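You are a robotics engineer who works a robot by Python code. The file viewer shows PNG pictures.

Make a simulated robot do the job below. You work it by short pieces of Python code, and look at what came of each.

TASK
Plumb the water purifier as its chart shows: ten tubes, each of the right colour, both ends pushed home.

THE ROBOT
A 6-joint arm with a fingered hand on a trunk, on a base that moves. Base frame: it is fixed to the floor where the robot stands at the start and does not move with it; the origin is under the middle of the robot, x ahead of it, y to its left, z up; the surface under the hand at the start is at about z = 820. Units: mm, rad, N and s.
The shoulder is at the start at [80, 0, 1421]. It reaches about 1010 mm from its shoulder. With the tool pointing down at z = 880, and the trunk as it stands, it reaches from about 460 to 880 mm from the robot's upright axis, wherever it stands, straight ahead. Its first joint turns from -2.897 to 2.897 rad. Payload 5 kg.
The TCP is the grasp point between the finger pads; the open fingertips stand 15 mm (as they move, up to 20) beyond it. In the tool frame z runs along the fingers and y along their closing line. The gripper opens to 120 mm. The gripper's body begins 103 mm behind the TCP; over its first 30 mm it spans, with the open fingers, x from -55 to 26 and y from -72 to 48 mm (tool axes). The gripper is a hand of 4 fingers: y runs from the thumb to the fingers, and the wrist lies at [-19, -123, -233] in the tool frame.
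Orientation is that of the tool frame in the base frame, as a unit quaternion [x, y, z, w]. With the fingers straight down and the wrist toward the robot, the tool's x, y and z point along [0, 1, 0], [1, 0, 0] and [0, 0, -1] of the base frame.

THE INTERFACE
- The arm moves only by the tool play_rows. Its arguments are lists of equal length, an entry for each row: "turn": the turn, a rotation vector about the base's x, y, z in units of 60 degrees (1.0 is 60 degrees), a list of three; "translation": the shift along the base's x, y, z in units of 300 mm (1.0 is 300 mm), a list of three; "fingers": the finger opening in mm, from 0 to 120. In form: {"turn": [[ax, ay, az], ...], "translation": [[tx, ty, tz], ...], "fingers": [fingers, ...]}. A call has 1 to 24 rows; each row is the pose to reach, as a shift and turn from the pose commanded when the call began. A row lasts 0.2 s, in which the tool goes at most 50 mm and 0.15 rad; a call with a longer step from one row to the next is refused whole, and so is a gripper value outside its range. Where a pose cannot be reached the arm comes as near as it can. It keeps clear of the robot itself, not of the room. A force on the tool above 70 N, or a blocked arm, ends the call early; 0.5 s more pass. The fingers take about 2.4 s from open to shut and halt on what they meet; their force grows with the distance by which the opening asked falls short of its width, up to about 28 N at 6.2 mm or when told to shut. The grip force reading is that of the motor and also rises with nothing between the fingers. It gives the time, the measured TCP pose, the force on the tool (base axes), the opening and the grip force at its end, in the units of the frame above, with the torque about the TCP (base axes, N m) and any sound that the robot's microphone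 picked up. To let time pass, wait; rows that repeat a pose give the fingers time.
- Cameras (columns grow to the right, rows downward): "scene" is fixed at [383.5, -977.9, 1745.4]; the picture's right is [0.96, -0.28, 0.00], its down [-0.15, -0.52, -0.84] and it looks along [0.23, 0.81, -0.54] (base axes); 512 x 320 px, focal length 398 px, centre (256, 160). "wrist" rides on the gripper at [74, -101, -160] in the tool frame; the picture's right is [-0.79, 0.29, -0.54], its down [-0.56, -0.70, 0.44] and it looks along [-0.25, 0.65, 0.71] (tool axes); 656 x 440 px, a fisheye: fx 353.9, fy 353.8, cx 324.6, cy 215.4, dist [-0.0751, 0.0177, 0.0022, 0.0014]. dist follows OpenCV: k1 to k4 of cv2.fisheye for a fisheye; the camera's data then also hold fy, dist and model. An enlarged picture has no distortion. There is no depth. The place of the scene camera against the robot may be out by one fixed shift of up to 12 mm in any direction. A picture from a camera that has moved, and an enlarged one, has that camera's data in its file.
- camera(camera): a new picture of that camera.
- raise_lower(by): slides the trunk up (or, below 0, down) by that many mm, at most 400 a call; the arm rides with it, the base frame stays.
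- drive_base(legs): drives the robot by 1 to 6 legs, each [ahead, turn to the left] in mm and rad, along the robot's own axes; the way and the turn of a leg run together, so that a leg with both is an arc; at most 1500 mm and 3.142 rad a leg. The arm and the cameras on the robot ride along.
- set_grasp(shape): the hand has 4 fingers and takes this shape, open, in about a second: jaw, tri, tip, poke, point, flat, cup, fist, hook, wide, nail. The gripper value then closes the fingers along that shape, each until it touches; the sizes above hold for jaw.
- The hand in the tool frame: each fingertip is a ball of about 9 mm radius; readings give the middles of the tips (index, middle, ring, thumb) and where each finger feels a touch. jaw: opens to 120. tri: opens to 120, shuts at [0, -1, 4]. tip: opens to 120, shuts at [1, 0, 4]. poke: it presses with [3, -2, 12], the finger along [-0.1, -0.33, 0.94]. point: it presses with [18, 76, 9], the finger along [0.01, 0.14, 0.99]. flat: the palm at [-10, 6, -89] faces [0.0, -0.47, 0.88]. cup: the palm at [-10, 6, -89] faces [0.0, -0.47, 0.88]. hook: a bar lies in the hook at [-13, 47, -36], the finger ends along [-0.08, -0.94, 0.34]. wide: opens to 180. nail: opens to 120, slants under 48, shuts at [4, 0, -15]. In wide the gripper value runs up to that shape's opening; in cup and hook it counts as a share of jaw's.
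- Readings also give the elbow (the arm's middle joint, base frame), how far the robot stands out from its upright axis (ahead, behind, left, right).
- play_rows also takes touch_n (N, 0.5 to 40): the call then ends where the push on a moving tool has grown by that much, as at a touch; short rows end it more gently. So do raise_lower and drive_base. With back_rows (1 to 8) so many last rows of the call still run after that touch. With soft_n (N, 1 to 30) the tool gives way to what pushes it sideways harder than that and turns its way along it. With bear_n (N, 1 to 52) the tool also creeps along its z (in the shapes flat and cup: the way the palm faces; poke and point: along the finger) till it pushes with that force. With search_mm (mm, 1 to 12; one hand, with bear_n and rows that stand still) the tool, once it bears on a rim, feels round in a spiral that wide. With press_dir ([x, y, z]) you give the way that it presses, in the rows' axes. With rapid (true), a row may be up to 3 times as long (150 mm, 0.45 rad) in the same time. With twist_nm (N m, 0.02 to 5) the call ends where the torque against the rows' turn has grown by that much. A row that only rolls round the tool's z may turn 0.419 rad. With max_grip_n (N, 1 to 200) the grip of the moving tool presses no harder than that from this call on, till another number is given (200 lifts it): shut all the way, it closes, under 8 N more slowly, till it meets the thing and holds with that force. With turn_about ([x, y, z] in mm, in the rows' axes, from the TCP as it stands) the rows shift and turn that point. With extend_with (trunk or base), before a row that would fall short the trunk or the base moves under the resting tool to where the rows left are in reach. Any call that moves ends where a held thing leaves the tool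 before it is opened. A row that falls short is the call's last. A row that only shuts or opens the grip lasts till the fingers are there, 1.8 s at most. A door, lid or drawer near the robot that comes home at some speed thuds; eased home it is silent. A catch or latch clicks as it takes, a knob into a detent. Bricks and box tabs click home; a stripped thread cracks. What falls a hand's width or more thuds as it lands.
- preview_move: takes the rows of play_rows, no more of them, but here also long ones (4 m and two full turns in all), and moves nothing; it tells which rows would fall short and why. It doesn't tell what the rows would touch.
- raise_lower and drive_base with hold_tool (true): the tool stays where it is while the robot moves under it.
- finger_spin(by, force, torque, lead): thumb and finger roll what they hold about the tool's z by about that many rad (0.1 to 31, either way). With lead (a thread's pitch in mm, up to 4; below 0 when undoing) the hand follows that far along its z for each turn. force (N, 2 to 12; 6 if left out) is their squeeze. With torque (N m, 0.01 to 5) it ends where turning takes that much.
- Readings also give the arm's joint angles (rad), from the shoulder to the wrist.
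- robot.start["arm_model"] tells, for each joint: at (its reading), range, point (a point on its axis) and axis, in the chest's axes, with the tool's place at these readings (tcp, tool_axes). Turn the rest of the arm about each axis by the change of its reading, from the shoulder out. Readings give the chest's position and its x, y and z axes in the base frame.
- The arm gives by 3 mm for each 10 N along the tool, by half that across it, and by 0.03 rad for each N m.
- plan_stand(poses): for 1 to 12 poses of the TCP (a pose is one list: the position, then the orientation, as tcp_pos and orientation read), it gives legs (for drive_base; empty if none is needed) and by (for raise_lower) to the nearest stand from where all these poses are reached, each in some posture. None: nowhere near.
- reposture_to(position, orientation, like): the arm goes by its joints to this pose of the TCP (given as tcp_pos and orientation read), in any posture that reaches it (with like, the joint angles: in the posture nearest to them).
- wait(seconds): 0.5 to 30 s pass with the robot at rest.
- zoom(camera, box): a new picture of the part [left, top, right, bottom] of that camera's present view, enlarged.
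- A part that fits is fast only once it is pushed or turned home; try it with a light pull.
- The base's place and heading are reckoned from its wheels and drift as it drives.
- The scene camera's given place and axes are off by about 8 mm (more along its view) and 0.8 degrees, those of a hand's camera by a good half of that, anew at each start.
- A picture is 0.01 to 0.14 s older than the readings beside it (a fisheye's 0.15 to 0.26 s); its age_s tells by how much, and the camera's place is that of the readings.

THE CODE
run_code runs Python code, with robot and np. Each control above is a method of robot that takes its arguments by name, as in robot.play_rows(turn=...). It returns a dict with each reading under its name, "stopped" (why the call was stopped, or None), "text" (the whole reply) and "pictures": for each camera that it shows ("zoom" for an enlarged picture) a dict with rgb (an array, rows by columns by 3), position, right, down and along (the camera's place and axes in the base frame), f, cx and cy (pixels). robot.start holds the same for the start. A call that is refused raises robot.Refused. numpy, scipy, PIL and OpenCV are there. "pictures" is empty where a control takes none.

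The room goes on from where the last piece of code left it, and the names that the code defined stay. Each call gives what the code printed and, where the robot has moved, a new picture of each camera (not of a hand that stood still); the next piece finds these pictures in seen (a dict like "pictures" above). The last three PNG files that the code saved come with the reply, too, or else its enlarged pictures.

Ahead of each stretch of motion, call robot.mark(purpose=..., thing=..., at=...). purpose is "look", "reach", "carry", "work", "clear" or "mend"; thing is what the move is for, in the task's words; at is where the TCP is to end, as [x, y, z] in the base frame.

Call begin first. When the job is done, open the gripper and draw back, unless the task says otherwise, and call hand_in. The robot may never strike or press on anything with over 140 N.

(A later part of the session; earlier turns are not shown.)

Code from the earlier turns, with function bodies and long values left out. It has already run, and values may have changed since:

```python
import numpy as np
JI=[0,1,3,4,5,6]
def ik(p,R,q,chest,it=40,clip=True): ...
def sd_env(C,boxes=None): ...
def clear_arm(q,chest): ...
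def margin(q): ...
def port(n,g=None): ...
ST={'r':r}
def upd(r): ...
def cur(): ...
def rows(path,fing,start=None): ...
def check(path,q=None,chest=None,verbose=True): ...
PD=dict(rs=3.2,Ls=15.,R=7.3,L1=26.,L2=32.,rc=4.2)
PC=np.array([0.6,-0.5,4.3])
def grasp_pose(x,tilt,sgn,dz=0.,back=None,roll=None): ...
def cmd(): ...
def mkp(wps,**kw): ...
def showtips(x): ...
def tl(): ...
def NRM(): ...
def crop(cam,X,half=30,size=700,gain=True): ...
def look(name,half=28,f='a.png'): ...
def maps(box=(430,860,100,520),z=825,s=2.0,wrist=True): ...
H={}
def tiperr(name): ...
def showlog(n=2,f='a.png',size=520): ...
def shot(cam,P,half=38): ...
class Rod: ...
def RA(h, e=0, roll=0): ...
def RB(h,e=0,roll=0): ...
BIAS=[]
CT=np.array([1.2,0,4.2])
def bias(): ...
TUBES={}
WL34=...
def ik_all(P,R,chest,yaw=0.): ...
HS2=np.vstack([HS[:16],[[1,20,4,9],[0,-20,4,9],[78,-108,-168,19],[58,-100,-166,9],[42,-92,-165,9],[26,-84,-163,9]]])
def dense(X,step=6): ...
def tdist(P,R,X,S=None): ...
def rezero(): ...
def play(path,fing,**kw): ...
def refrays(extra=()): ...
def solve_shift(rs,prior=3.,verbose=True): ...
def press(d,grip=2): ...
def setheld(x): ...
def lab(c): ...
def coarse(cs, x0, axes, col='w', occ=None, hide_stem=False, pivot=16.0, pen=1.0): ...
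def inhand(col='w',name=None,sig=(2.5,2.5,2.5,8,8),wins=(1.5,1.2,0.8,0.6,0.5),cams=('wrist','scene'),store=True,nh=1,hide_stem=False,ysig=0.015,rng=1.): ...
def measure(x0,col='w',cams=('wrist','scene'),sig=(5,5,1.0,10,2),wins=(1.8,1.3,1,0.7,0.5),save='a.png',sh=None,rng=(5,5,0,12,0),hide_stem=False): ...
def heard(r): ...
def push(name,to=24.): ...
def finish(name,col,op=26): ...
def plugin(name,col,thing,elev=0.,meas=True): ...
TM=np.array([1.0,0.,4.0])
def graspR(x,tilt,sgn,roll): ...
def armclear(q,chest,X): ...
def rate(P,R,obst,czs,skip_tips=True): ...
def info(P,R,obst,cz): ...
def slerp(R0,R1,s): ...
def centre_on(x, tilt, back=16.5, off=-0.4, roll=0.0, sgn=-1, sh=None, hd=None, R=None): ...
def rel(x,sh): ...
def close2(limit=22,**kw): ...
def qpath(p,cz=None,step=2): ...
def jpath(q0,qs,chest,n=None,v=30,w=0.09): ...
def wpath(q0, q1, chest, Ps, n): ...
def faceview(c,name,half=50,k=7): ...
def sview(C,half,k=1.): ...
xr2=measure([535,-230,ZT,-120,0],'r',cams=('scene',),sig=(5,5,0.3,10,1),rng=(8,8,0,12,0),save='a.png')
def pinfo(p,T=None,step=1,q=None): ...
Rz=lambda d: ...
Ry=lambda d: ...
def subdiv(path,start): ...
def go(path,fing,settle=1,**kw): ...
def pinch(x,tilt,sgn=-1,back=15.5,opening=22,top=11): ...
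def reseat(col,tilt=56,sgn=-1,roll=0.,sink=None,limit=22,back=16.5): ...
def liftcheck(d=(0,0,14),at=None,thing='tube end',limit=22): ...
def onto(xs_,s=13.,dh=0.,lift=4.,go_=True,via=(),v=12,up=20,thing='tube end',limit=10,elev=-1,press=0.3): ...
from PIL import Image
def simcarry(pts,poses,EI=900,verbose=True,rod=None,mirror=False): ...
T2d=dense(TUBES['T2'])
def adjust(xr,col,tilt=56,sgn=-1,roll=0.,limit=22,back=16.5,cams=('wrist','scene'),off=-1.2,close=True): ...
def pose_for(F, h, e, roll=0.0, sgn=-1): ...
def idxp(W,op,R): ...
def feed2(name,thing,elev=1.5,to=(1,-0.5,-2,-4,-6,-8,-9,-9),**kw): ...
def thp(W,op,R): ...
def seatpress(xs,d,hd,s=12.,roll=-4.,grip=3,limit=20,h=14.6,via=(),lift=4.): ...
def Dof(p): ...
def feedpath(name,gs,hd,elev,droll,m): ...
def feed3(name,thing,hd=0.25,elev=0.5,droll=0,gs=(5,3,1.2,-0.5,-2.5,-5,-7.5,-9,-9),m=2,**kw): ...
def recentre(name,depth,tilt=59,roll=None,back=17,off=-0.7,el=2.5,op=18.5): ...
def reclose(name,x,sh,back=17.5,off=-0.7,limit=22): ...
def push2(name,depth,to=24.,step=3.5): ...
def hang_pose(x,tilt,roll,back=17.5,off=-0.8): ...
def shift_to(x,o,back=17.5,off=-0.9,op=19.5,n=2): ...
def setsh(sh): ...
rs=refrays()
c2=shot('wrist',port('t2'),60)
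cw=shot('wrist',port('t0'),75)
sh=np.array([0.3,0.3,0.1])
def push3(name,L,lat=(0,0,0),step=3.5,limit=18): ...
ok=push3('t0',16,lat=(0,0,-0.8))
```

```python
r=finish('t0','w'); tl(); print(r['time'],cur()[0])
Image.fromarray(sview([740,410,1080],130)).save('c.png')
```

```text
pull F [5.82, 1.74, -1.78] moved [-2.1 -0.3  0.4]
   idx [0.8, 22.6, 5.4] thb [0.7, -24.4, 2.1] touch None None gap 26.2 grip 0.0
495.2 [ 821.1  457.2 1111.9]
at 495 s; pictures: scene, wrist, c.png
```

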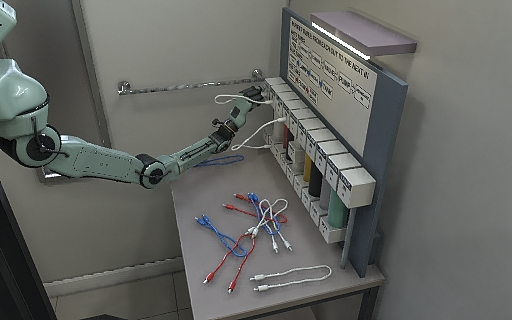

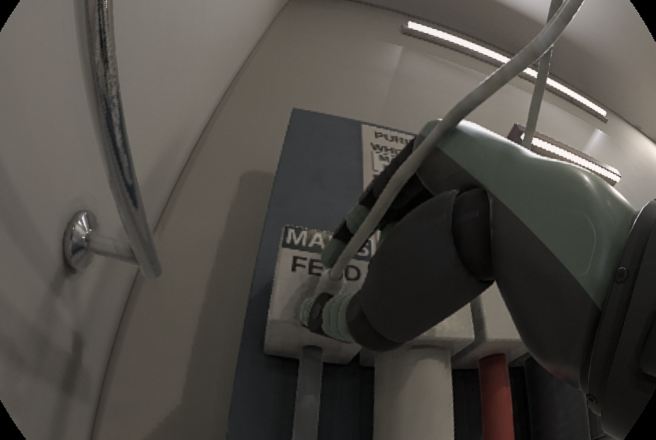

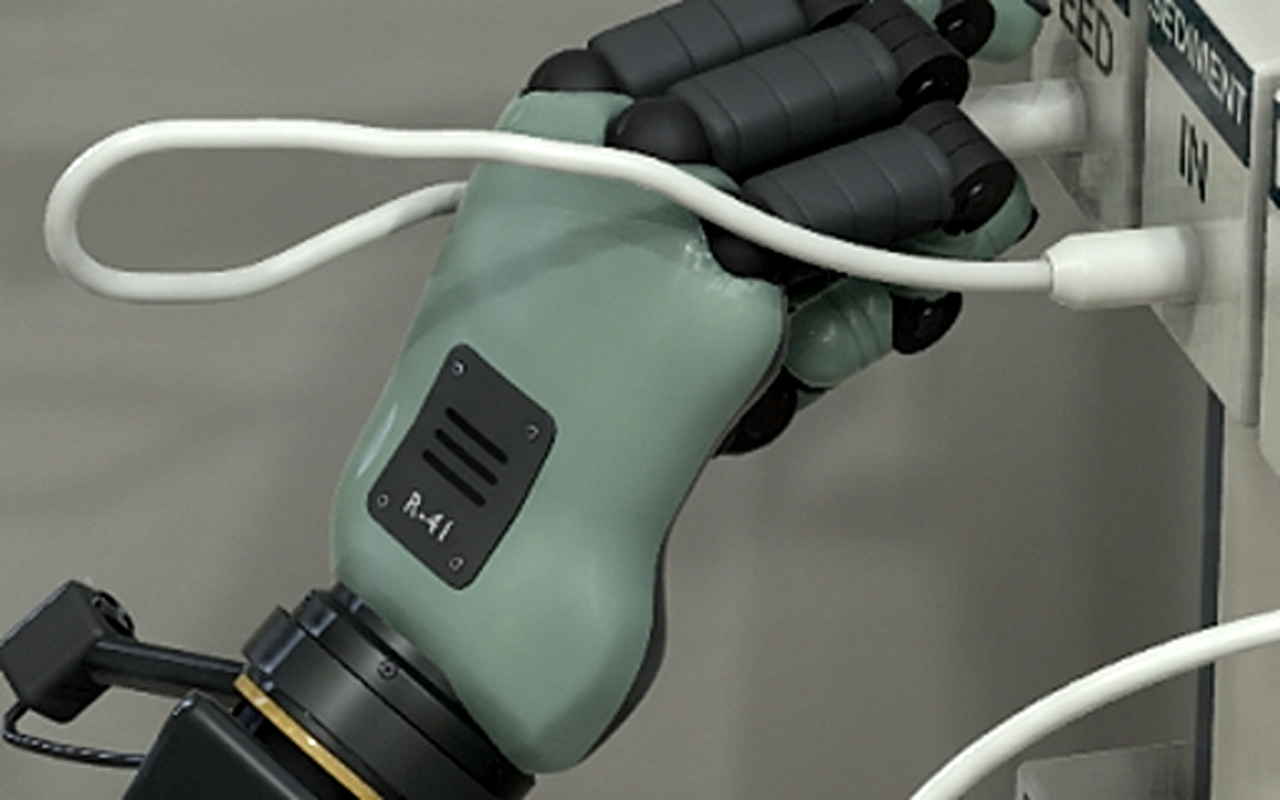

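```python
rod=Rod(WL34,EI=900); rod.solve((846,379,1110),RA(0,0,-70),it=100); Rb=rod.Rs[-1].copy()
for F,e,ro in (((768,436,872),-49,0),((752,457,970),-31,-4),((760,459,1062),-10,-9),((846,456,1110),0,-14)):
    Re=RB(0,e,ro)@RB(6,-50,0).T@Rb; X=rod.solve((846,379,1110),RA(0,0,-70),end=(np.array(F,float),Re),it=150)
TUBES.pop('T1h',None); TUBES['T1']=X.copy(); print(X[[4,8,10,12,14,16,20]].round())
Pc,Rc=cmd(); hr=lambda e,ro=105:graspR([0,0,0,2,e],66,-1,ro)
w=[(Pc+[-14,-9,1],Rc,0.4),(Pc+[-26,-21,-6],Rc,0.5),(np.array([782,436,1060.]),hr(-8)),(np.array([765,440,975.]),hr(-28,110)),(np.array([755,436,885.]),hr(-44,114))]
p=mkp(w,v=26,w=0.09); check(p); pinfo(p,dict(T1=TUBES['T1'],T2=TUBES['T2']),step=2)
```

```text
[[ 756.  382. 1103.]
 [ 683.  393. 1073.]
 [ 650.  397. 1052.]
 [ 639.  405. 1019.]
 [ 675.  418. 1016.]
 [ 703.  427. 1043.]
 [ 759.  446. 1096.]]
rows 15 bad [] margin 0.78 jump 0.18 |q6|min 0.55 hand 31 (0, 0) arm 39 qend [-0.73  0.47  1.21  1.75  0.65 -1.2 ]
0  [ 820.  455. 1114.] [-0.61  0.78  0.82  0.39  0.78 -0.27] arm 91 env 14 T1 -25 T2 27
2  [ 806.  445. 1112.] [-0.61  0.71  0.95  0.42  0.73 -0.3 ] arm 90 env 28 T1 -30 T2 28
4  [ 790.  436. 1087.] [-0.62  0.62  1.06  0.5   0.66 -0.35] arm 76 env 43 T1 -28
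6  [ 779.  437. 1043.] [-0.65  0.55  1.15  0.76  0.57 -0.52] arm 62 env 58 T1 -19
8  [ 771.  439. 1003.] [-0.68  0.51  1.21  1.11  0.55 -0.79] arm 56 env 54 T1 -12
10  [763. 439. 959.] [-0.71  0.49  1.24  1.42  0.57 -1.01] arm 52 env 49 T1 -1
12  [758. 437. 911.] [-0.72  0.47  1.23  1.64  0.62 -1.14] arm 43 env 38 T1 23 T2 6
14  [755. 436. 885.] [-0.73  0.47  1.21  1.75  0.65 -1.2 ] arm 39 env 32 T2 13
at 495 s; pictures: none, as the robot has not moved
```

```python
robot.mark(purpose='clear',thing='plugged white tube',at=[755,436,885])
r=go(p[:10],22,settle=0); print(r['stopped'],r['wrist_force'],r['time'])
Image.fromarray(sview([730,410,1030],150)).save('c.png')
```

```text
None [-0.6, 0.1, 0.4] 497.8
at 498 s; pictures: scene, wrist, c.png
```

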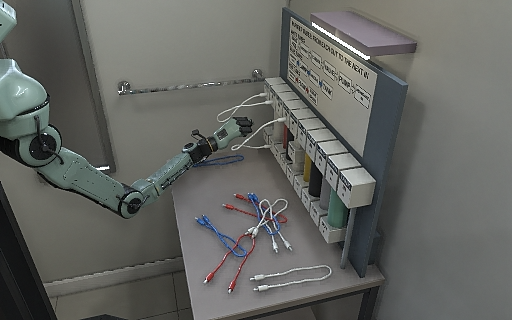

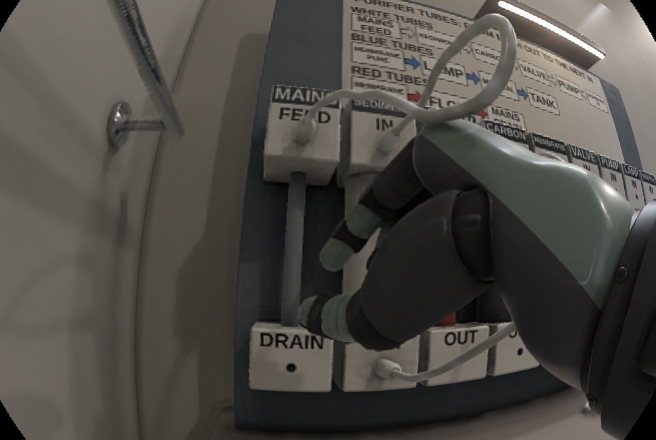

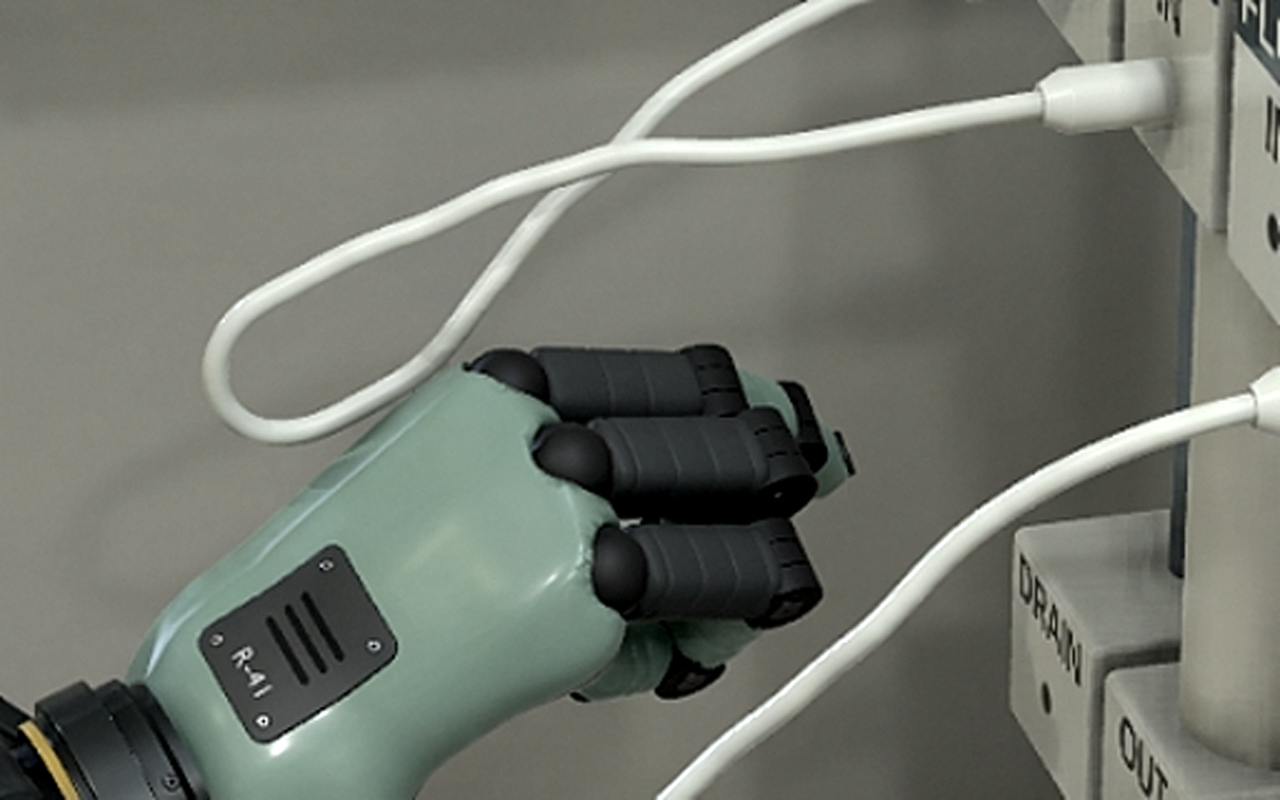

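```python
Image.fromarray(sview([690,50,825],140)).save('a.png')
Image.fromarray(sview([570,-80,825],170)).save('b.png')
maps((430,860,-300,240),825,2.0,wrist=False)
```

```text
at 498 s; pictures: a.png, b.png, map.png
```

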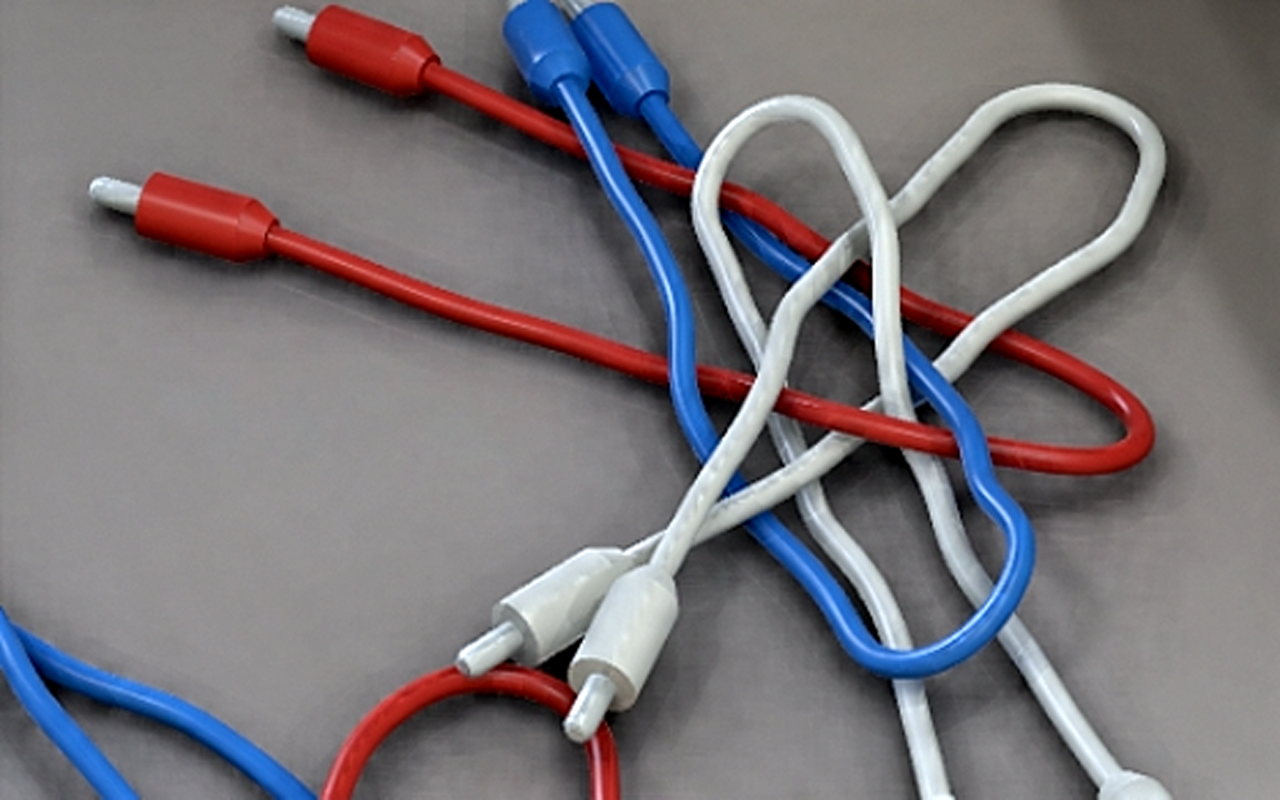

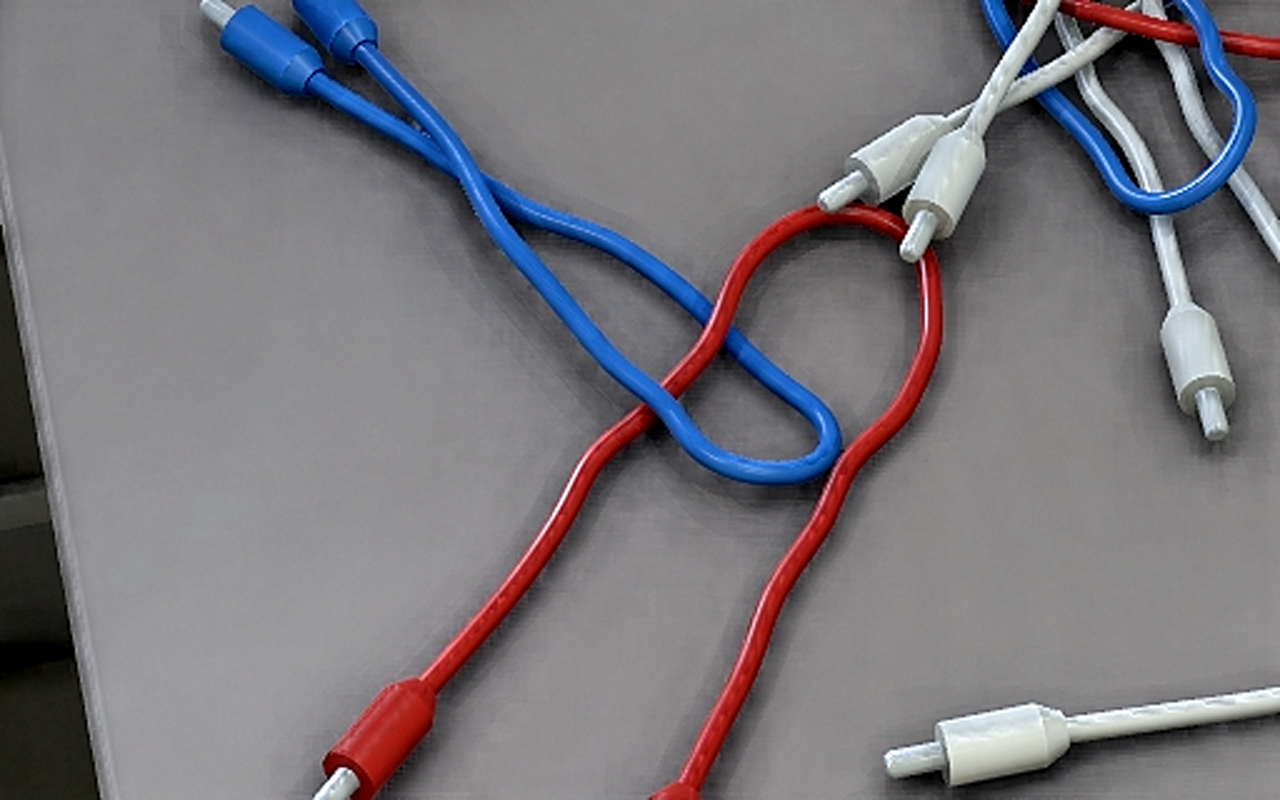

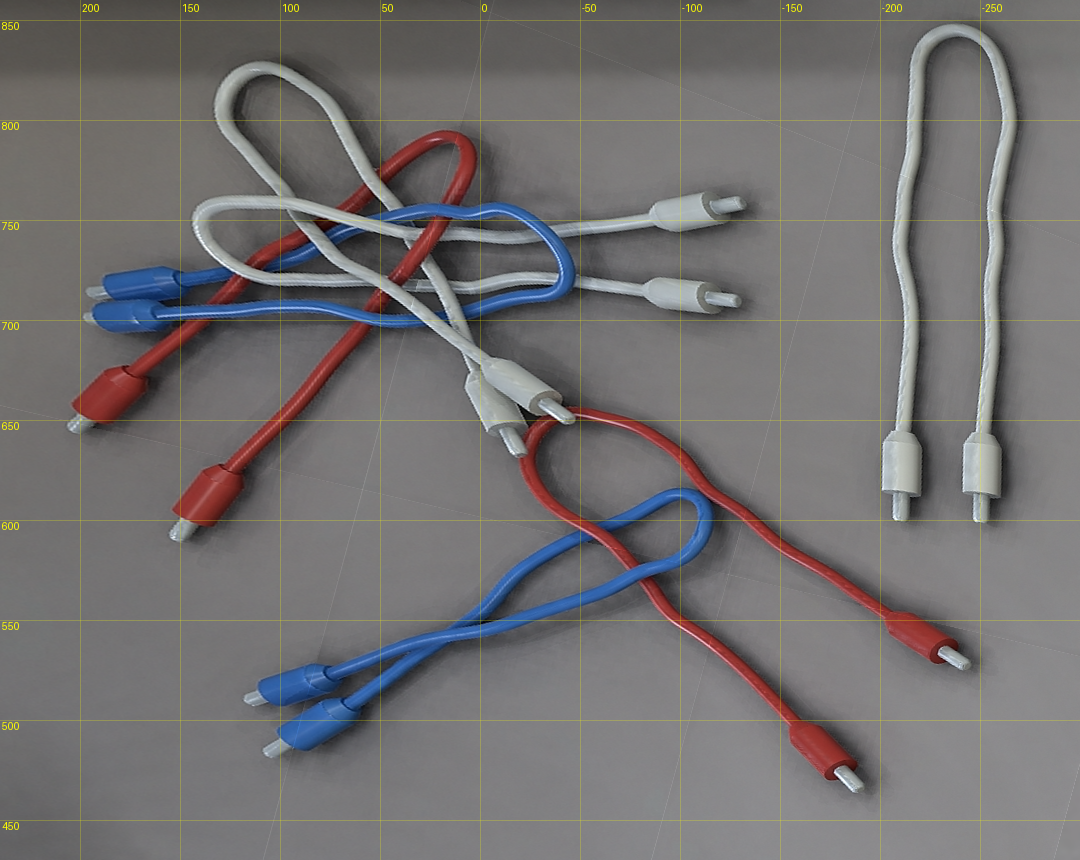

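```python
PL=dict(BP2=(701,180,93),BP1=(714,178,98),RP1=(652,189,132),RP2=(600,142,140),BF1=(518,100,102),BF2=(493,92,118),WR1=(613,-210,180),WR2=(613,-251,180),BL1=(513,443,178),WA2=(658,-37,-130),WA1=(645,-15,-155),RF1=(475,-182,-136),RF2=(534,-234,-123),WB1=(754,-119,-80),WB2=(710,-116,-96))
obT=np.r_[T2d,dense(TUBES['T1'])]
for n,(x_,y_,h) in PL.items():
    out=[]
    for t in (-15,0,15,30,45,58):
        P,R=grasp_pose([x_,y_,827.3,h,0],t,-1,back=16,roll=0); P=P+[0,0,4]; best=None
        for cz in (1260,1340,1420,1490,1555):
            s=ik_all(P,R,np.array([0,0,cz]))
            if s:
                m=min(margin(s[0]),s[0][3]-0.3)
                if best is None or m>best[0]+0.08: best=(m,cz,s[0][6])
        out.append('%d:%s'%(t,'-' if best is None or best[0]<0.05 else '%.2f@%d q7 %.1f t%.0f'%(*best,min(99,tdist(P,R,obT)[0]))))
    print(n,' | '.join(out))
```

```text
BP2 -15:- | 0:- | 15:- | 30:- | 45:- | 58:-
BP1 -15:- | 0:- | 15:- | 30:- | 45:- | 58:-
RP1 -15:- | 0:- | 15:- | 30:- | 45:- | 58:-
RP2 -15:- | 0:- | 15:- | 30:- | 45:- | 58:-
BF1 -15:- | 0:- | 15:- | 30:- | 45:- | 58:-
BF2 -15:- | 0:0.06@1555 q7 2.9 t80 | 15:0.18@1555 q7 2.7 t99 | 30:- | 45:- | 58:-
WR1 -15:0.78@1490 q7 1.6 t99 | 0:0.60@1490 q7 1.5 t99 | 15:0.32@1420 q7 1.3 t99 | 30:0.10@1340 q7 1.1 t99 | 45:- | 58:-
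WR2 -15:0.84@1490 q7 1.5 t99 | 0:0.65@1490 q7 1.4 t99 | 15:0.37@1420 q7 1.3 t99 | 30:0.17@1340 q7 1.1 t99 | 45:- | 58:-
BL1 -15:0.07@1340 q7 2.6 t99 | 0:- | 15:- | 30:- | 45:- | 58:-
WA2 -15:1.08@1490 q7 0.9 t99 | 0:0.88@1490 q7 0.9 t99 | 15:0.73@1490 q7 0.9 t99 | 30:0.48@1420 q7 0.8 t72 | 45:0.28@1340 q7 0.6 t19 | 58:0.15@1260 q7 0.4 t-1
WA1 -15:0.83@1490 q7 1.5 t99 | 0:0.63@1490 q7 1.4 t99 | 15:0.51@1490 q7 1.4 t83 | 30:0.28@1420 q7 1.2 t35 | 45:- | 58:-
RF1 -15:0.98@1555 q7 0.4 t99 | 0:0.99@1555 q7 0.6 t99 | 15:0.90@1555 q7 0.8 t99 | 30:0.73@1555 q7 0.8 t99 | 45:0.60@1555 q7 0.9 t99 | 58:0.40@1490 q7 0.7 t99
RF2 -15:0.98@1490 q7 -0.0 t99 | 0:1.10@1555 q7 0.2 t99 | 15:1.05@1555 q7 0.4 t99 | 30:0.85@1490 q7 0.4 t99 | 45:0.76@1490 q7 0.5 t99 | 58:0.68@1490 q7 0.6 t99
WB1 -15:0.69@1340 q7 -0.4 t99 | 0:0.84@1420 q7 -0.5 t99 | 15:0.94@1420 q7 -0.4 t99 | 30:0.89@1340 q7 -0.4 t99 | 45:0.99@1340 q7 -0.3 t99 | 58:1.03@1340 q7 -0.2 t99
WB2 -15:0.91@1420 q7 -0.2 t99 | 0:0.92@1420 q7 -0.1 t99 | 15:0.92@1420 q7 -0.0 t99 | 30:0.93@1420 q7 0.1 t99 | 45:0.86@1420 q7 0.2 t99 | 58:0.78@1340 q7 0.1 t99
at 498 s; pictures: none, as the robot has not moved
```

```python
TB=dict(T1=TUBES['T1'],T2=TUBES['T2']); Pc,Rc=cmd()
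pA=mkp([(np.array([757,440,915.]),hr(-38,112)),(np.array([715,436,888.]),hr(-44,112)),(np.array([580,415,895.]),hr(-44,108))],v=34,w=0.1); ck=check(pA); pinfo(pA,TB,step=2)
xr2=measure(xr2,'r',cams=('scene',),sig=(4,4,0.3,10,1),save='a.png',sh=np.zeros(3))
chz=np.array([0,0,1340.]); Pg,Rg=grasp_pose(xr2,50,-1,back=16,roll=1); Pv=Pg+[0,0,45]; print(ik_all(Pv,Rg,chz))
q=ck['q'].copy(); Ps=pA[-1][0]+[0,0,82]; q1=ik_all(Pv,Rg,chz)[0]
p2=wpath(q,q1,chz,[Ps,(570,250,985),(560,0,960),(545,-190,900),Pv],26); qq=q.copy()
for k,(P,R) in enumerate(p2):
    qq,ok=ik(P,R,qq,chz,it=80)
    if k%2==1: print(k,ok,P.round(),qq[JI],'arm %.0f env %.0f'%(clear_arm(qq,chz),(sd_env(HS2[:,:3]@R.T+P)-HS2[:,3]).min()),[round(tdist(P,R,dense(X))[0]) for X in TB.values()])
print(len(subdiv(p2,(Ps,pA[-1][1]))))
```

```text
rows 10 bad [] margin 0.79 jump 0.14 |q6|min 0.56 hand 36 (3, 15) arm 40 qend [-0.93  0.11  1.78  1.91  0.83 -1.52]
0  [765. 439. 973.] [-0.7   0.49  1.23  1.32  0.56 -0.94] arm 53 env 51 T1 -4
2  [754. 439. 923.] [-0.72  0.46  1.24  1.58  0.61 -1.12] arm 43 env 39 T1 13 T2 12
4  [707. 434. 891.] [-0.78  0.36  1.4   1.82  0.69 -1.33] arm 40 env 37 T1 28
6  [644. 425. 892.] [-0.84  0.23  1.6   1.89  0.76 -1.45] arm 52 env 45 
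8  [589. 416. 895.] [-0.92  0.13  1.75  1.91  0.82 -1.51] arm 80 env 49 
9  [580. 415. 895.] [-0.93  0.11  1.78  1.91  0.83 -1.52] arm 86 env 49 
plug [ 534.32 -233.6   827.31 -122.86   -0.3 ] [(0.96, 96)] sd [0.07 0.26 0.3  0.19 0.41]
[array([ 0.02,  0.2 ,  0.  ,  1.75, -1.  , -1.57,  0.04]), array([ 0.02,  0.2 ,  0.  ,  1.75,  2.14,  1.57, -3.1 ])]
1 True [578. 384. 978.] [-0.89  0.03  1.81  1.77  0.72 -1.45] arm 137 env 128 [47, 78]
3 True [576. 344. 980.] [-0.8  -0.06  1.85  1.59  0.57 -1.35] arm 119 env 113 [71, 71]
5 True [573. 296. 983.] [-0.67 -0.15  1.91  1.38  0.39 -1.24] arm 108 env 102 [109, 64]
7 True [570. 241. 984.] [-0.5  -0.24  1.99  1.13  0.19 -1.11] arm 110 env 103 [156, 68]
9 True [567. 182. 978.] [-0.32 -0.3   2.08  0.88 -0.02 -0.98] arm 125 env 118 [209, 98]
11 True [565. 121. 972.] [-0.15 -0.34  2.19  0.59 -0.25 -0.82] arm 153 env 121 [262, 144]
13 True [562.  58. 966.] [-0.04 -0.34  2.29  0.31 -0.48 -0.67] arm 184 env 120 [310, 190]
15 True [560.  -3. 959.] [ 0.02 -0.3   2.35  0.04 -0.71 -0.52] arm 209 env 116 [355, 234]
17 True [555. -59. 941.] [ 0.02 -0.23  2.34 -0.22 -0.93 -0.38] arm 215 env 101 [393, 270]
19 True [ 551. -112.  925.] [ 0.01 -0.14  2.28 -0.47 -1.13 -0.24] arm 204 env 87 [406, 304]
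21 True [ 548. -158.  910.] [ 0.01 -0.03  2.16 -0.68 -1.31 -0.13] arm 180 env 75 [395, 290]
23 True [ 545. -195.  896.] [ 0.01  0.09  1.98 -0.86 -1.46 -0.03] arm 153 env 62 [373, 269]
25 True [ 545. -218.  876.] [ 0.02  0.2   1.75 -1.   -1.57  0.04] arm 128 env 44 [358, 238]
26
at 498 s; pictures: a.png
```

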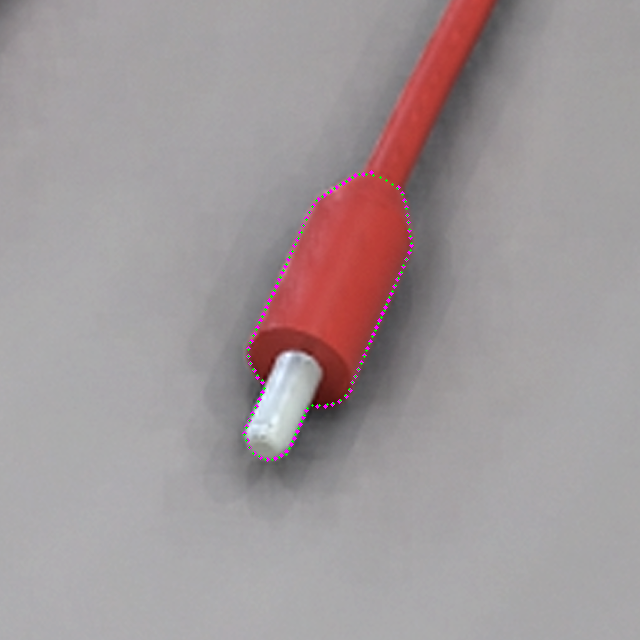

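```python
r=go(pA,22,settle=0); print(r['stopped'],r['wrist_force'],r['time'])
robot.mark(purpose='reach',thing='red tube for FLOW OUT and DRAIN',at=(Pg+[0,0,4]).round().tolist())
r=upd(robot.raise_lower(by=1340-r['chest position'][2])); rezero(); chz=np.array(r['chest position']); q=np.array(r['joint angles'])
Pv=Pg+[0,0,24]; q1=ik_all(Pv,Rg,chz)[0]
p2=wpath(q,q1,chz,[cur()[0],(570,250,985),(560,0,960),(546,-200,895),Pv],24)
r=go(p2,22,settle=2,max_grip_n=5); print(r['stopped'],r['time'],r['joint angles'],q1,bias())
xr2=measure(xr2,'r',sig=(4,4,0.7,10,1.5),save='a.png'); showtips(xr2)
```

```text
None [0.2, -0.1, 0.4] 500.9
  FELL SHORT: ["out of reach, approached as far as the arm can: row 1 (row 1: the arm would meet the robot's body; short by 18.0 mm and 0.122 rad)"]
short 505.0 [-0.401, -0.283, 0.0, 2.032, 0.962, 0.098, -0.981] [ 0.03  0.19  0.    1.7  -1.   -1.54  0.09] [0. 0. 0.]
plug [ 534.32 -233.61  827.33 -122.86   -0.45] [(0.97, 95)] sd [0.12 0.56 0.69 0.19 0.42]
  tips (fwd,left,up) [-397.46 -203.11  164.07 -382.5  -212.91  126.24] touch [None, None]
at 505 s; pictures: scene, wrist, a.png
```

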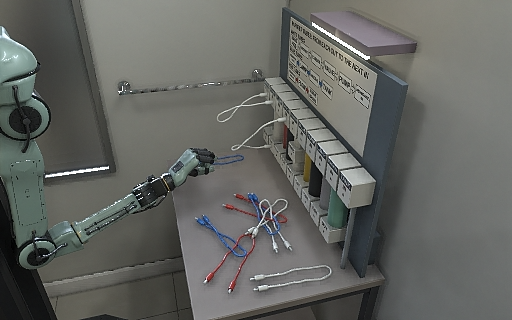

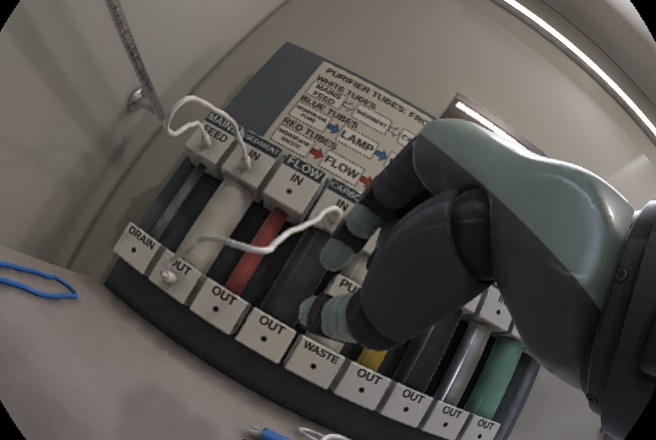

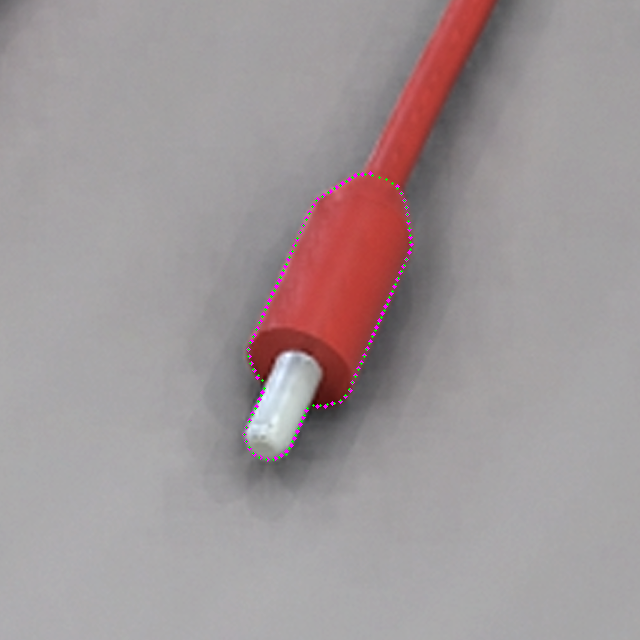

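```python
def jinfo(p,q,chz,T,step=2):
    qq=np.array(q,float)
    for k,(P,R) in enumerate(p):
        qq,ok=ik(P,R,qq,chz,it=80)
        if k%step==step-1 or k==len(p)-1: print(k,'' if ok else 'NO',P.round(),qq[JI],'arm %.0f env %.0f'%(clear_arm(qq,chz),(sd_env(HS2[:,:3]@R.T+P)-HS2[:,3]).min()),[min(99,round(tdist(P,R,dense(X))[0])) for X in T.values()])
q=np.array(ST['r']['joint angles']); chz=np.array(ST['r']['chest position']); print(cur()[0],chz)
p2=wpath(q,q1,chz,[cur()[0],(625,150,975),(655,20,960),(600,-150,905),(548,-212,880),Pv],18); jinfo(p2,q,chz,TB,1); print(len(subdiv(p2,cmd())))
```

```text
[567.5 204.6 978.4] [   0.2    1.  1340.2]
0  [579. 193. 978.] [-0.35 -0.27  2.03  0.91  0.05 -0.95] arm 112 env 105 [99, 83]
1  [594. 179. 977.] [-0.3  -0.24  2.02  0.84 -0.02 -0.92] arm 110 env 103 [99, 82]
2  [612. 162. 976.] [-0.24 -0.21  2.02  0.73 -0.1  -0.85] arm 111 env 104 [99, 86]
3  [627. 141. 974.] [-0.18 -0.18  2.03  0.62 -0.19 -0.79] arm 118 env 111 [99, 99]
4  [634. 111. 971.] [-0.12 -0.17  2.05  0.5  -0.28 -0.73] arm 129 env 114 [99, 99]
5  [641.  80. 967.] [-0.07 -0.15  2.08  0.38 -0.39 -0.66] arm 142 env 119 [99, 99]
6  [649.  47. 963.] [-0.02 -0.12  2.1   0.25 -0.49 -0.59] arm 153 env 118 [99, 99]
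7  [653.  14. 958.] [ 0.01 -0.09  2.11  0.12 -0.61 -0.52] arm 162 env 114 [99, 99]
8  [643. -18. 948.] [ 0.03 -0.09  2.14 -0.02 -0.72 -0.45] arm 171 env 105 [99, 99]
9  [632. -51. 937.] [ 0.04 -0.08  2.15 -0.15 -0.83 -0.37] arm 176 env 96 [99, 99]
10  [622. -82. 927.] [ 0.04 -0.06  2.15 -0.29 -0.94 -0.3 ] arm 177 env 87 [99, 99]
11  [ 612. -113.  917.] [ 0.04 -0.02  2.12 -0.42 -1.05 -0.23] arm 174 env 78 [99, 99]
12  [ 602. -142.  907.] [ 0.04  0.02  2.08 -0.54 -1.15 -0.16] arm 168 env 70 [99, 99]
13  [ 587. -166.  899.] [ 0.04  0.04  2.04 -0.66 -1.25 -0.1 ] arm 162 env 63 [99, 99]
14  [ 570. -186.  890.] [ 0.04  0.07  1.99 -0.76 -1.34 -0.04] arm 154 env 55 [99, 99]
15  [ 555. -204.  883.] [ 0.04  0.1   1.92 -0.86 -1.42  0.01] arm 144 env 49 [99, 99]
16  [ 547. -214.  871.] [ 0.04  0.14  1.82 -0.94 -1.48  0.05] arm 131 env 37 [99, 99]
17  [ 545. -218.  855.] [ 0.03  0.19  1.7  -1.   -1.54  0.09] arm 116 env 23 [99, 99]
21
at 505 s; pictures: none, as the robot has not moved
```

```python
r=go(p2,22,settle=2,max_grip_n=5); print(r['stopped'],r['time'],r['joint angles'],q1,bias())
if not r['stopped']:
    xr2=measure(xr2,'r',sig=(4,4,0.7,10,1.5),save='a.png'); showtips(xr2)
    maps((400,700,-380,-100),820,2.5,wrist=False)
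```

```text
FELL SHORT: ["out of reach, approached as far as the arm can: row 2 (row 2: the arm can't take that pose from this posture; short by 10.0 mm and 0.035 rad)"]
short 505.9 [-0.321, -0.251, 0.0, 2.03, 0.979, 0.002, -1.042] [ 0.03  0.19  0.    1.7  -1.   -1.54  0.09] [0. 0. 0.]
at 506 s; pictures: scene, wrist
```

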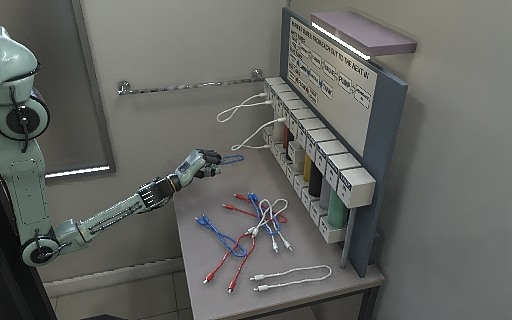

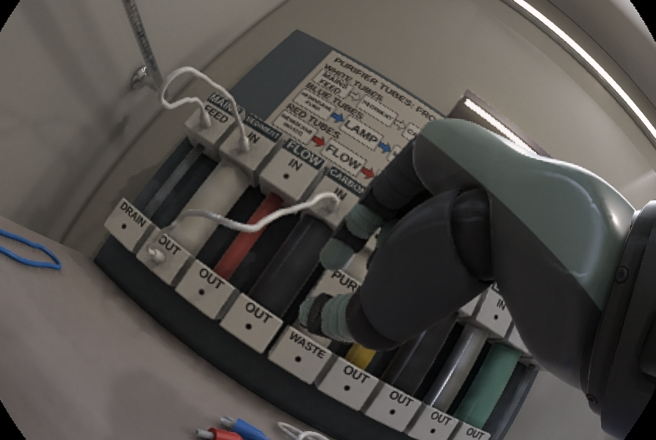

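```python
def prev(p,fing=22):
    p=subdiv(p,cmd()); out=[]
    r=robot.preview_move(**rows(p[:24],[fing]*len(p[:24]),start=cmd())); print('preview:',r['text'][:400]); return r
q=np.array(ST['r']['joint angles']); chz=np.array(ST['r']['chest position']); print(cur()[0])
p2=jpath(q,[q1],chz,v=45,w=0.14); jinfo(p2,q,chz,TB,2); _=prev(p2)
```

```text
[588.2 186.2 978.3]
1  [605. 196. 944.] [-0.28 -0.2   1.99  0.73 -0.19 -0.9 ] arm 102 env 92 [99, 64]
3  [622. 182. 898.] [-0.23 -0.14  1.95  0.48 -0.38 -0.76] arm 98 env 53 [99, 69]
5  [637. 142. 852.] [-0.19 -0.09  1.91  0.24 -0.57 -0.62] arm 100 env 9 [99, 99]
7  [644.  80. 815.] [-0.15 -0.03  1.87 -0.01 -0.77 -0.48] arm 101 env -24 [99, 99]
9  [640.   2. 794.] [-0.1   0.02  1.82 -0.26 -0.96 -0.33] arm 104 env -24 [99, 99]
11  [621. -81. 794.] [-0.06  0.08  1.78 -0.5  -1.15 -0.19] arm 106 env -26 [99, 99]
13  [ 589. -158.  815.] [-0.02  0.13  1.74 -0.75 -1.34 -0.05] arm 111 env -19 [99, 99]
15  [ 545. -219.  852.] [ 0.03  0.19  1.7  -1.   -1.54  0.09] arm 113 env 20 [99, 99]
preview: every row is in reach
fingertips at the last pose, as now bent (base frame): [[559.0, -234.0, 847.0], [559.0, -189.0, 895.0], [552.0, -191.0, 918.0], [524.0, -211.0, 847.0]]
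at 506 s; pictures: scene, wrist
```

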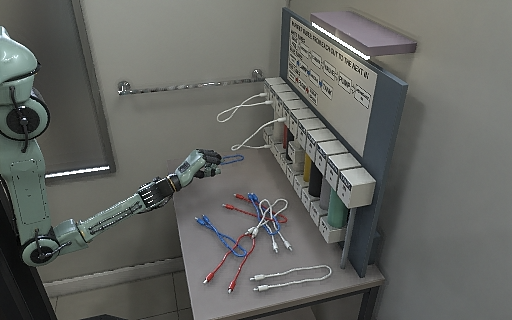

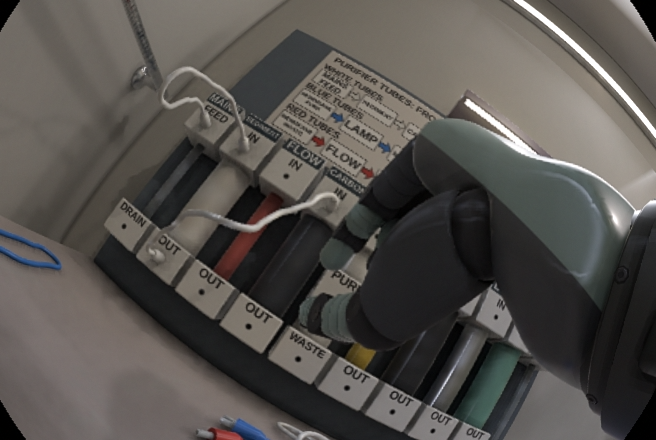

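```python
qa=q+(q1-q)*2/16
p3=p2[:2]+wpath(qa,q1,chz,[p2[1][0],(635,130,940),(650,10,935),(600,-150,900),(548,-212,878),Pv],15); jinfo(p3,q,chz,TB,2); r=prev(p3)
if 'every row is in reach' in r['text']:
    r=go(p3,22,settle=2,max_grip_n=5); print(r['stopped'],r['time'],r['joint angles'],q1,bias())
    if not r['stopped']:
        xr2=measure(xr2,'r',sig=(4,4,0.7,10,1.5),save='a.png'); showtips(xr2)
        maps((400,700,-380,-100),820,2.5,wrist=False)
```

```text
1  [605. 196. 944.] [-0.28 -0.2   1.99  0.73 -0.19 -0.9 ] arm 102 env 92 [99, 64]
3  [623. 157. 941.] [-0.19 -0.17  2.02  0.57 -0.31 -0.81] arm 114 env 93 [99, 82]
5  [639.  98. 939.] [-0.1  -0.14  2.06  0.35 -0.49 -0.68] arm 138 env 93 [99, 99]
7  [648.  26. 936.] [-0.02 -0.08  2.11  0.08 -0.7  -0.53] arm 160 env 93 [99, 99]
9  [632. -49. 922.] [ 0.01 -0.05  2.14 -0.21 -0.92 -0.36] arm 171 env 82 [99, 99]
11  [ 609. -120.  907.] [ 0.02  0.01  2.09 -0.49 -1.14 -0.2 ] arm 168 env 69 [99, 99]
13  [ 578. -177.  890.] [ 0.03  0.07  1.99 -0.74 -1.33 -0.06] arm 153 env 55 [99, 99]
15  [ 547. -213.  873.] [ 0.03  0.14  1.85 -0.93 -1.48  0.05] arm 131 env 39 [99, 99]
16  [ 545. -218.  855.] [ 0.02  0.18  1.71 -1.   -1.54  0.09] arm 115 env 23 [99, 99]
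preview: every row is in reach
fingertips at the last pose, as now bent (base frame): [[559.0, -233.0, 850.0], [558.0, -188.0, 898.0], [552.0, -190.0, 921.0], [524.0, -210.0, 850.0]]
None 511.6 [0.024, 0.182, 0.0, 1.71, -1.0, -1.531, 0.096] [ 0.03  0.19  0.    1.7  -1.   -1.54  0.09] [-0.95 -0.24 -0.83]
plug [ 531.11 -237.64  826.05 -122.95    0.41] [(0.86, 87), (0.57, 95)] sd [0.08 0.09 0.07 0.2  0.2 ]
  tips (fwd,left,up) [-20.26  19.94  24.63 -19.94 -21.89  25.27] touch [None, None]
at 512 s; pictures: scene, wrist, a.png, map.png
```

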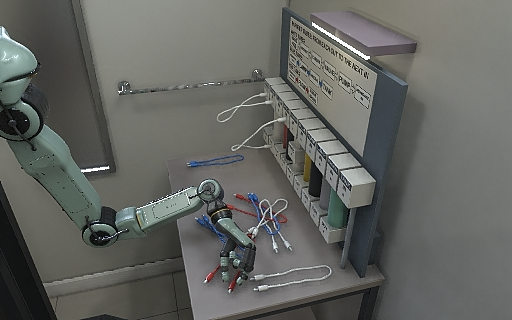

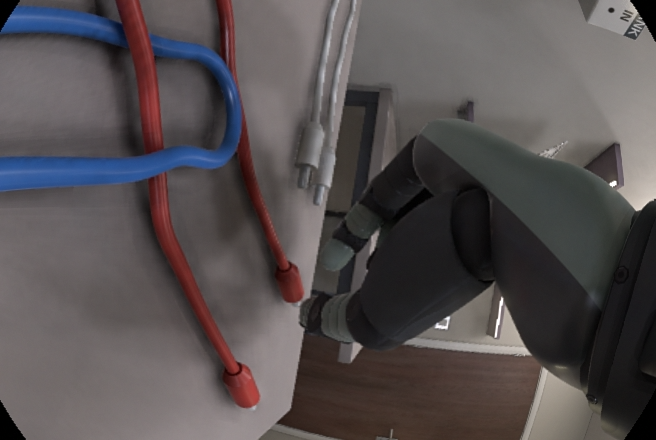

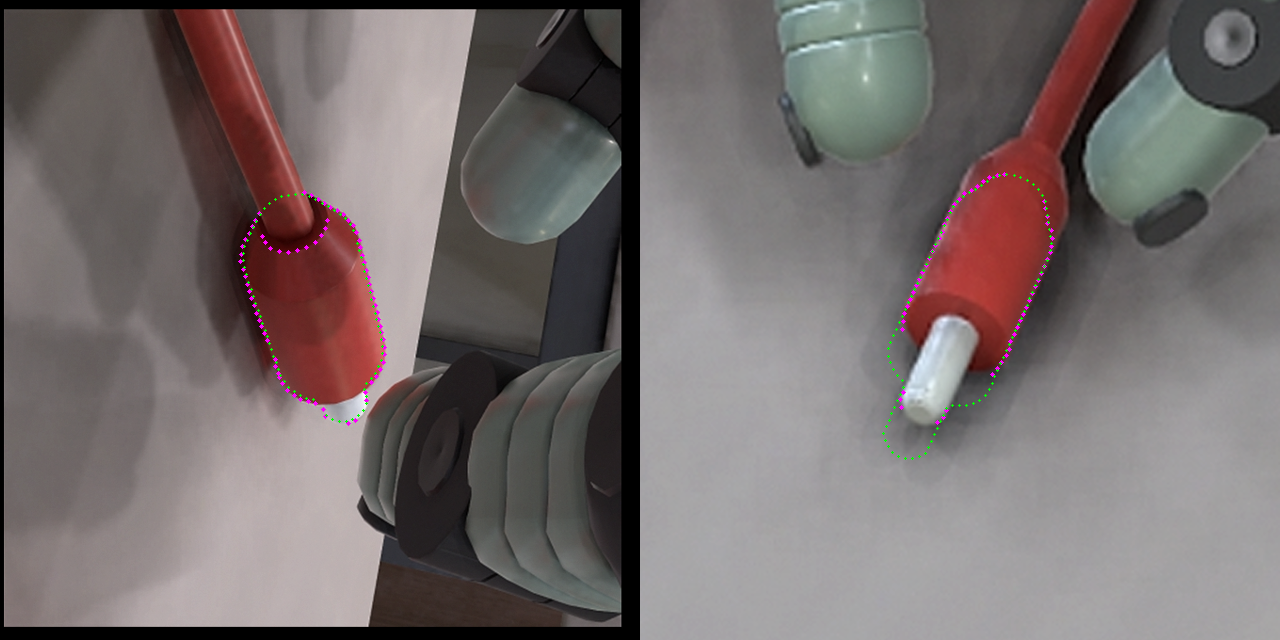

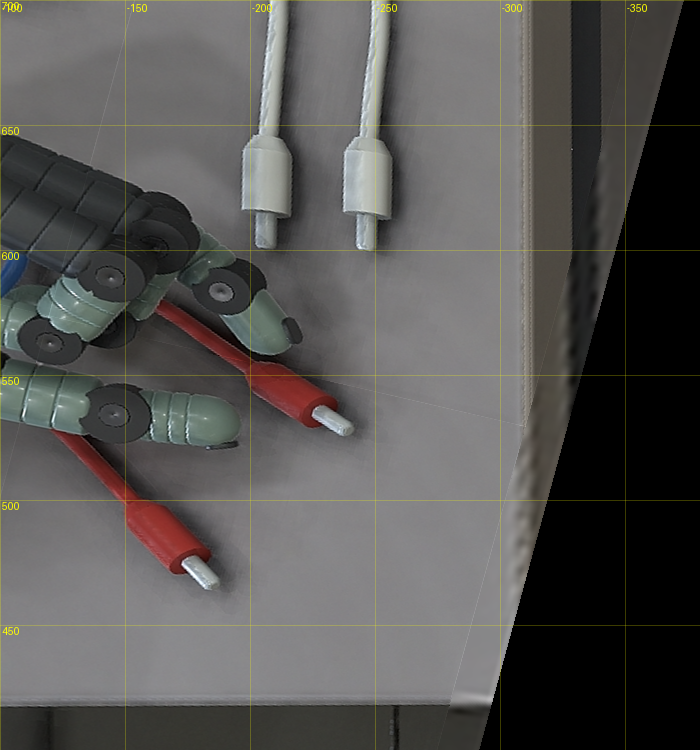

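```python
import inspect
print(cur(),cmd(),BIAS,PD,CT,TM,PC)
maps((400,860,-330,530),825,1.3,wrist=False)
Image.fromarray(robot.camera(camera='wrist')['pictures']['wrist']['rgb']).save('w.png')
Image.fromarray(robot.camera(camera='scene')['pictures']['scene']['rgb']).resize((1024,640)).save('s.png')
```

```text
(array([ 544. , -218.2,  853.8]), array([[ 0.37,  0.84, -0.4 ],
       [ 0.53, -0.54, -0.65],
       [-0.76,  0.03, -0.65]])) (array([ 544.95, -217.96,  854.63]), array([[ 0.37,  0.84, -0.4 ],
       [ 0.53, -0.54, -0.65],
       [-0.76,  0.02, -0.65]])) [array([-0.95, -0.24, -0.83])] {'rs': 3.15, 'Ls': 13.8, 'R': 7.28, 'L1': 23.7, 'L2': 29.7, 'rc': 4.35} [1.2 0.  4.2] [1. 0. 4.] [ 0.6 -0.5  4.3]
at 512 s; pictures: map.png, w.png, s.png
```

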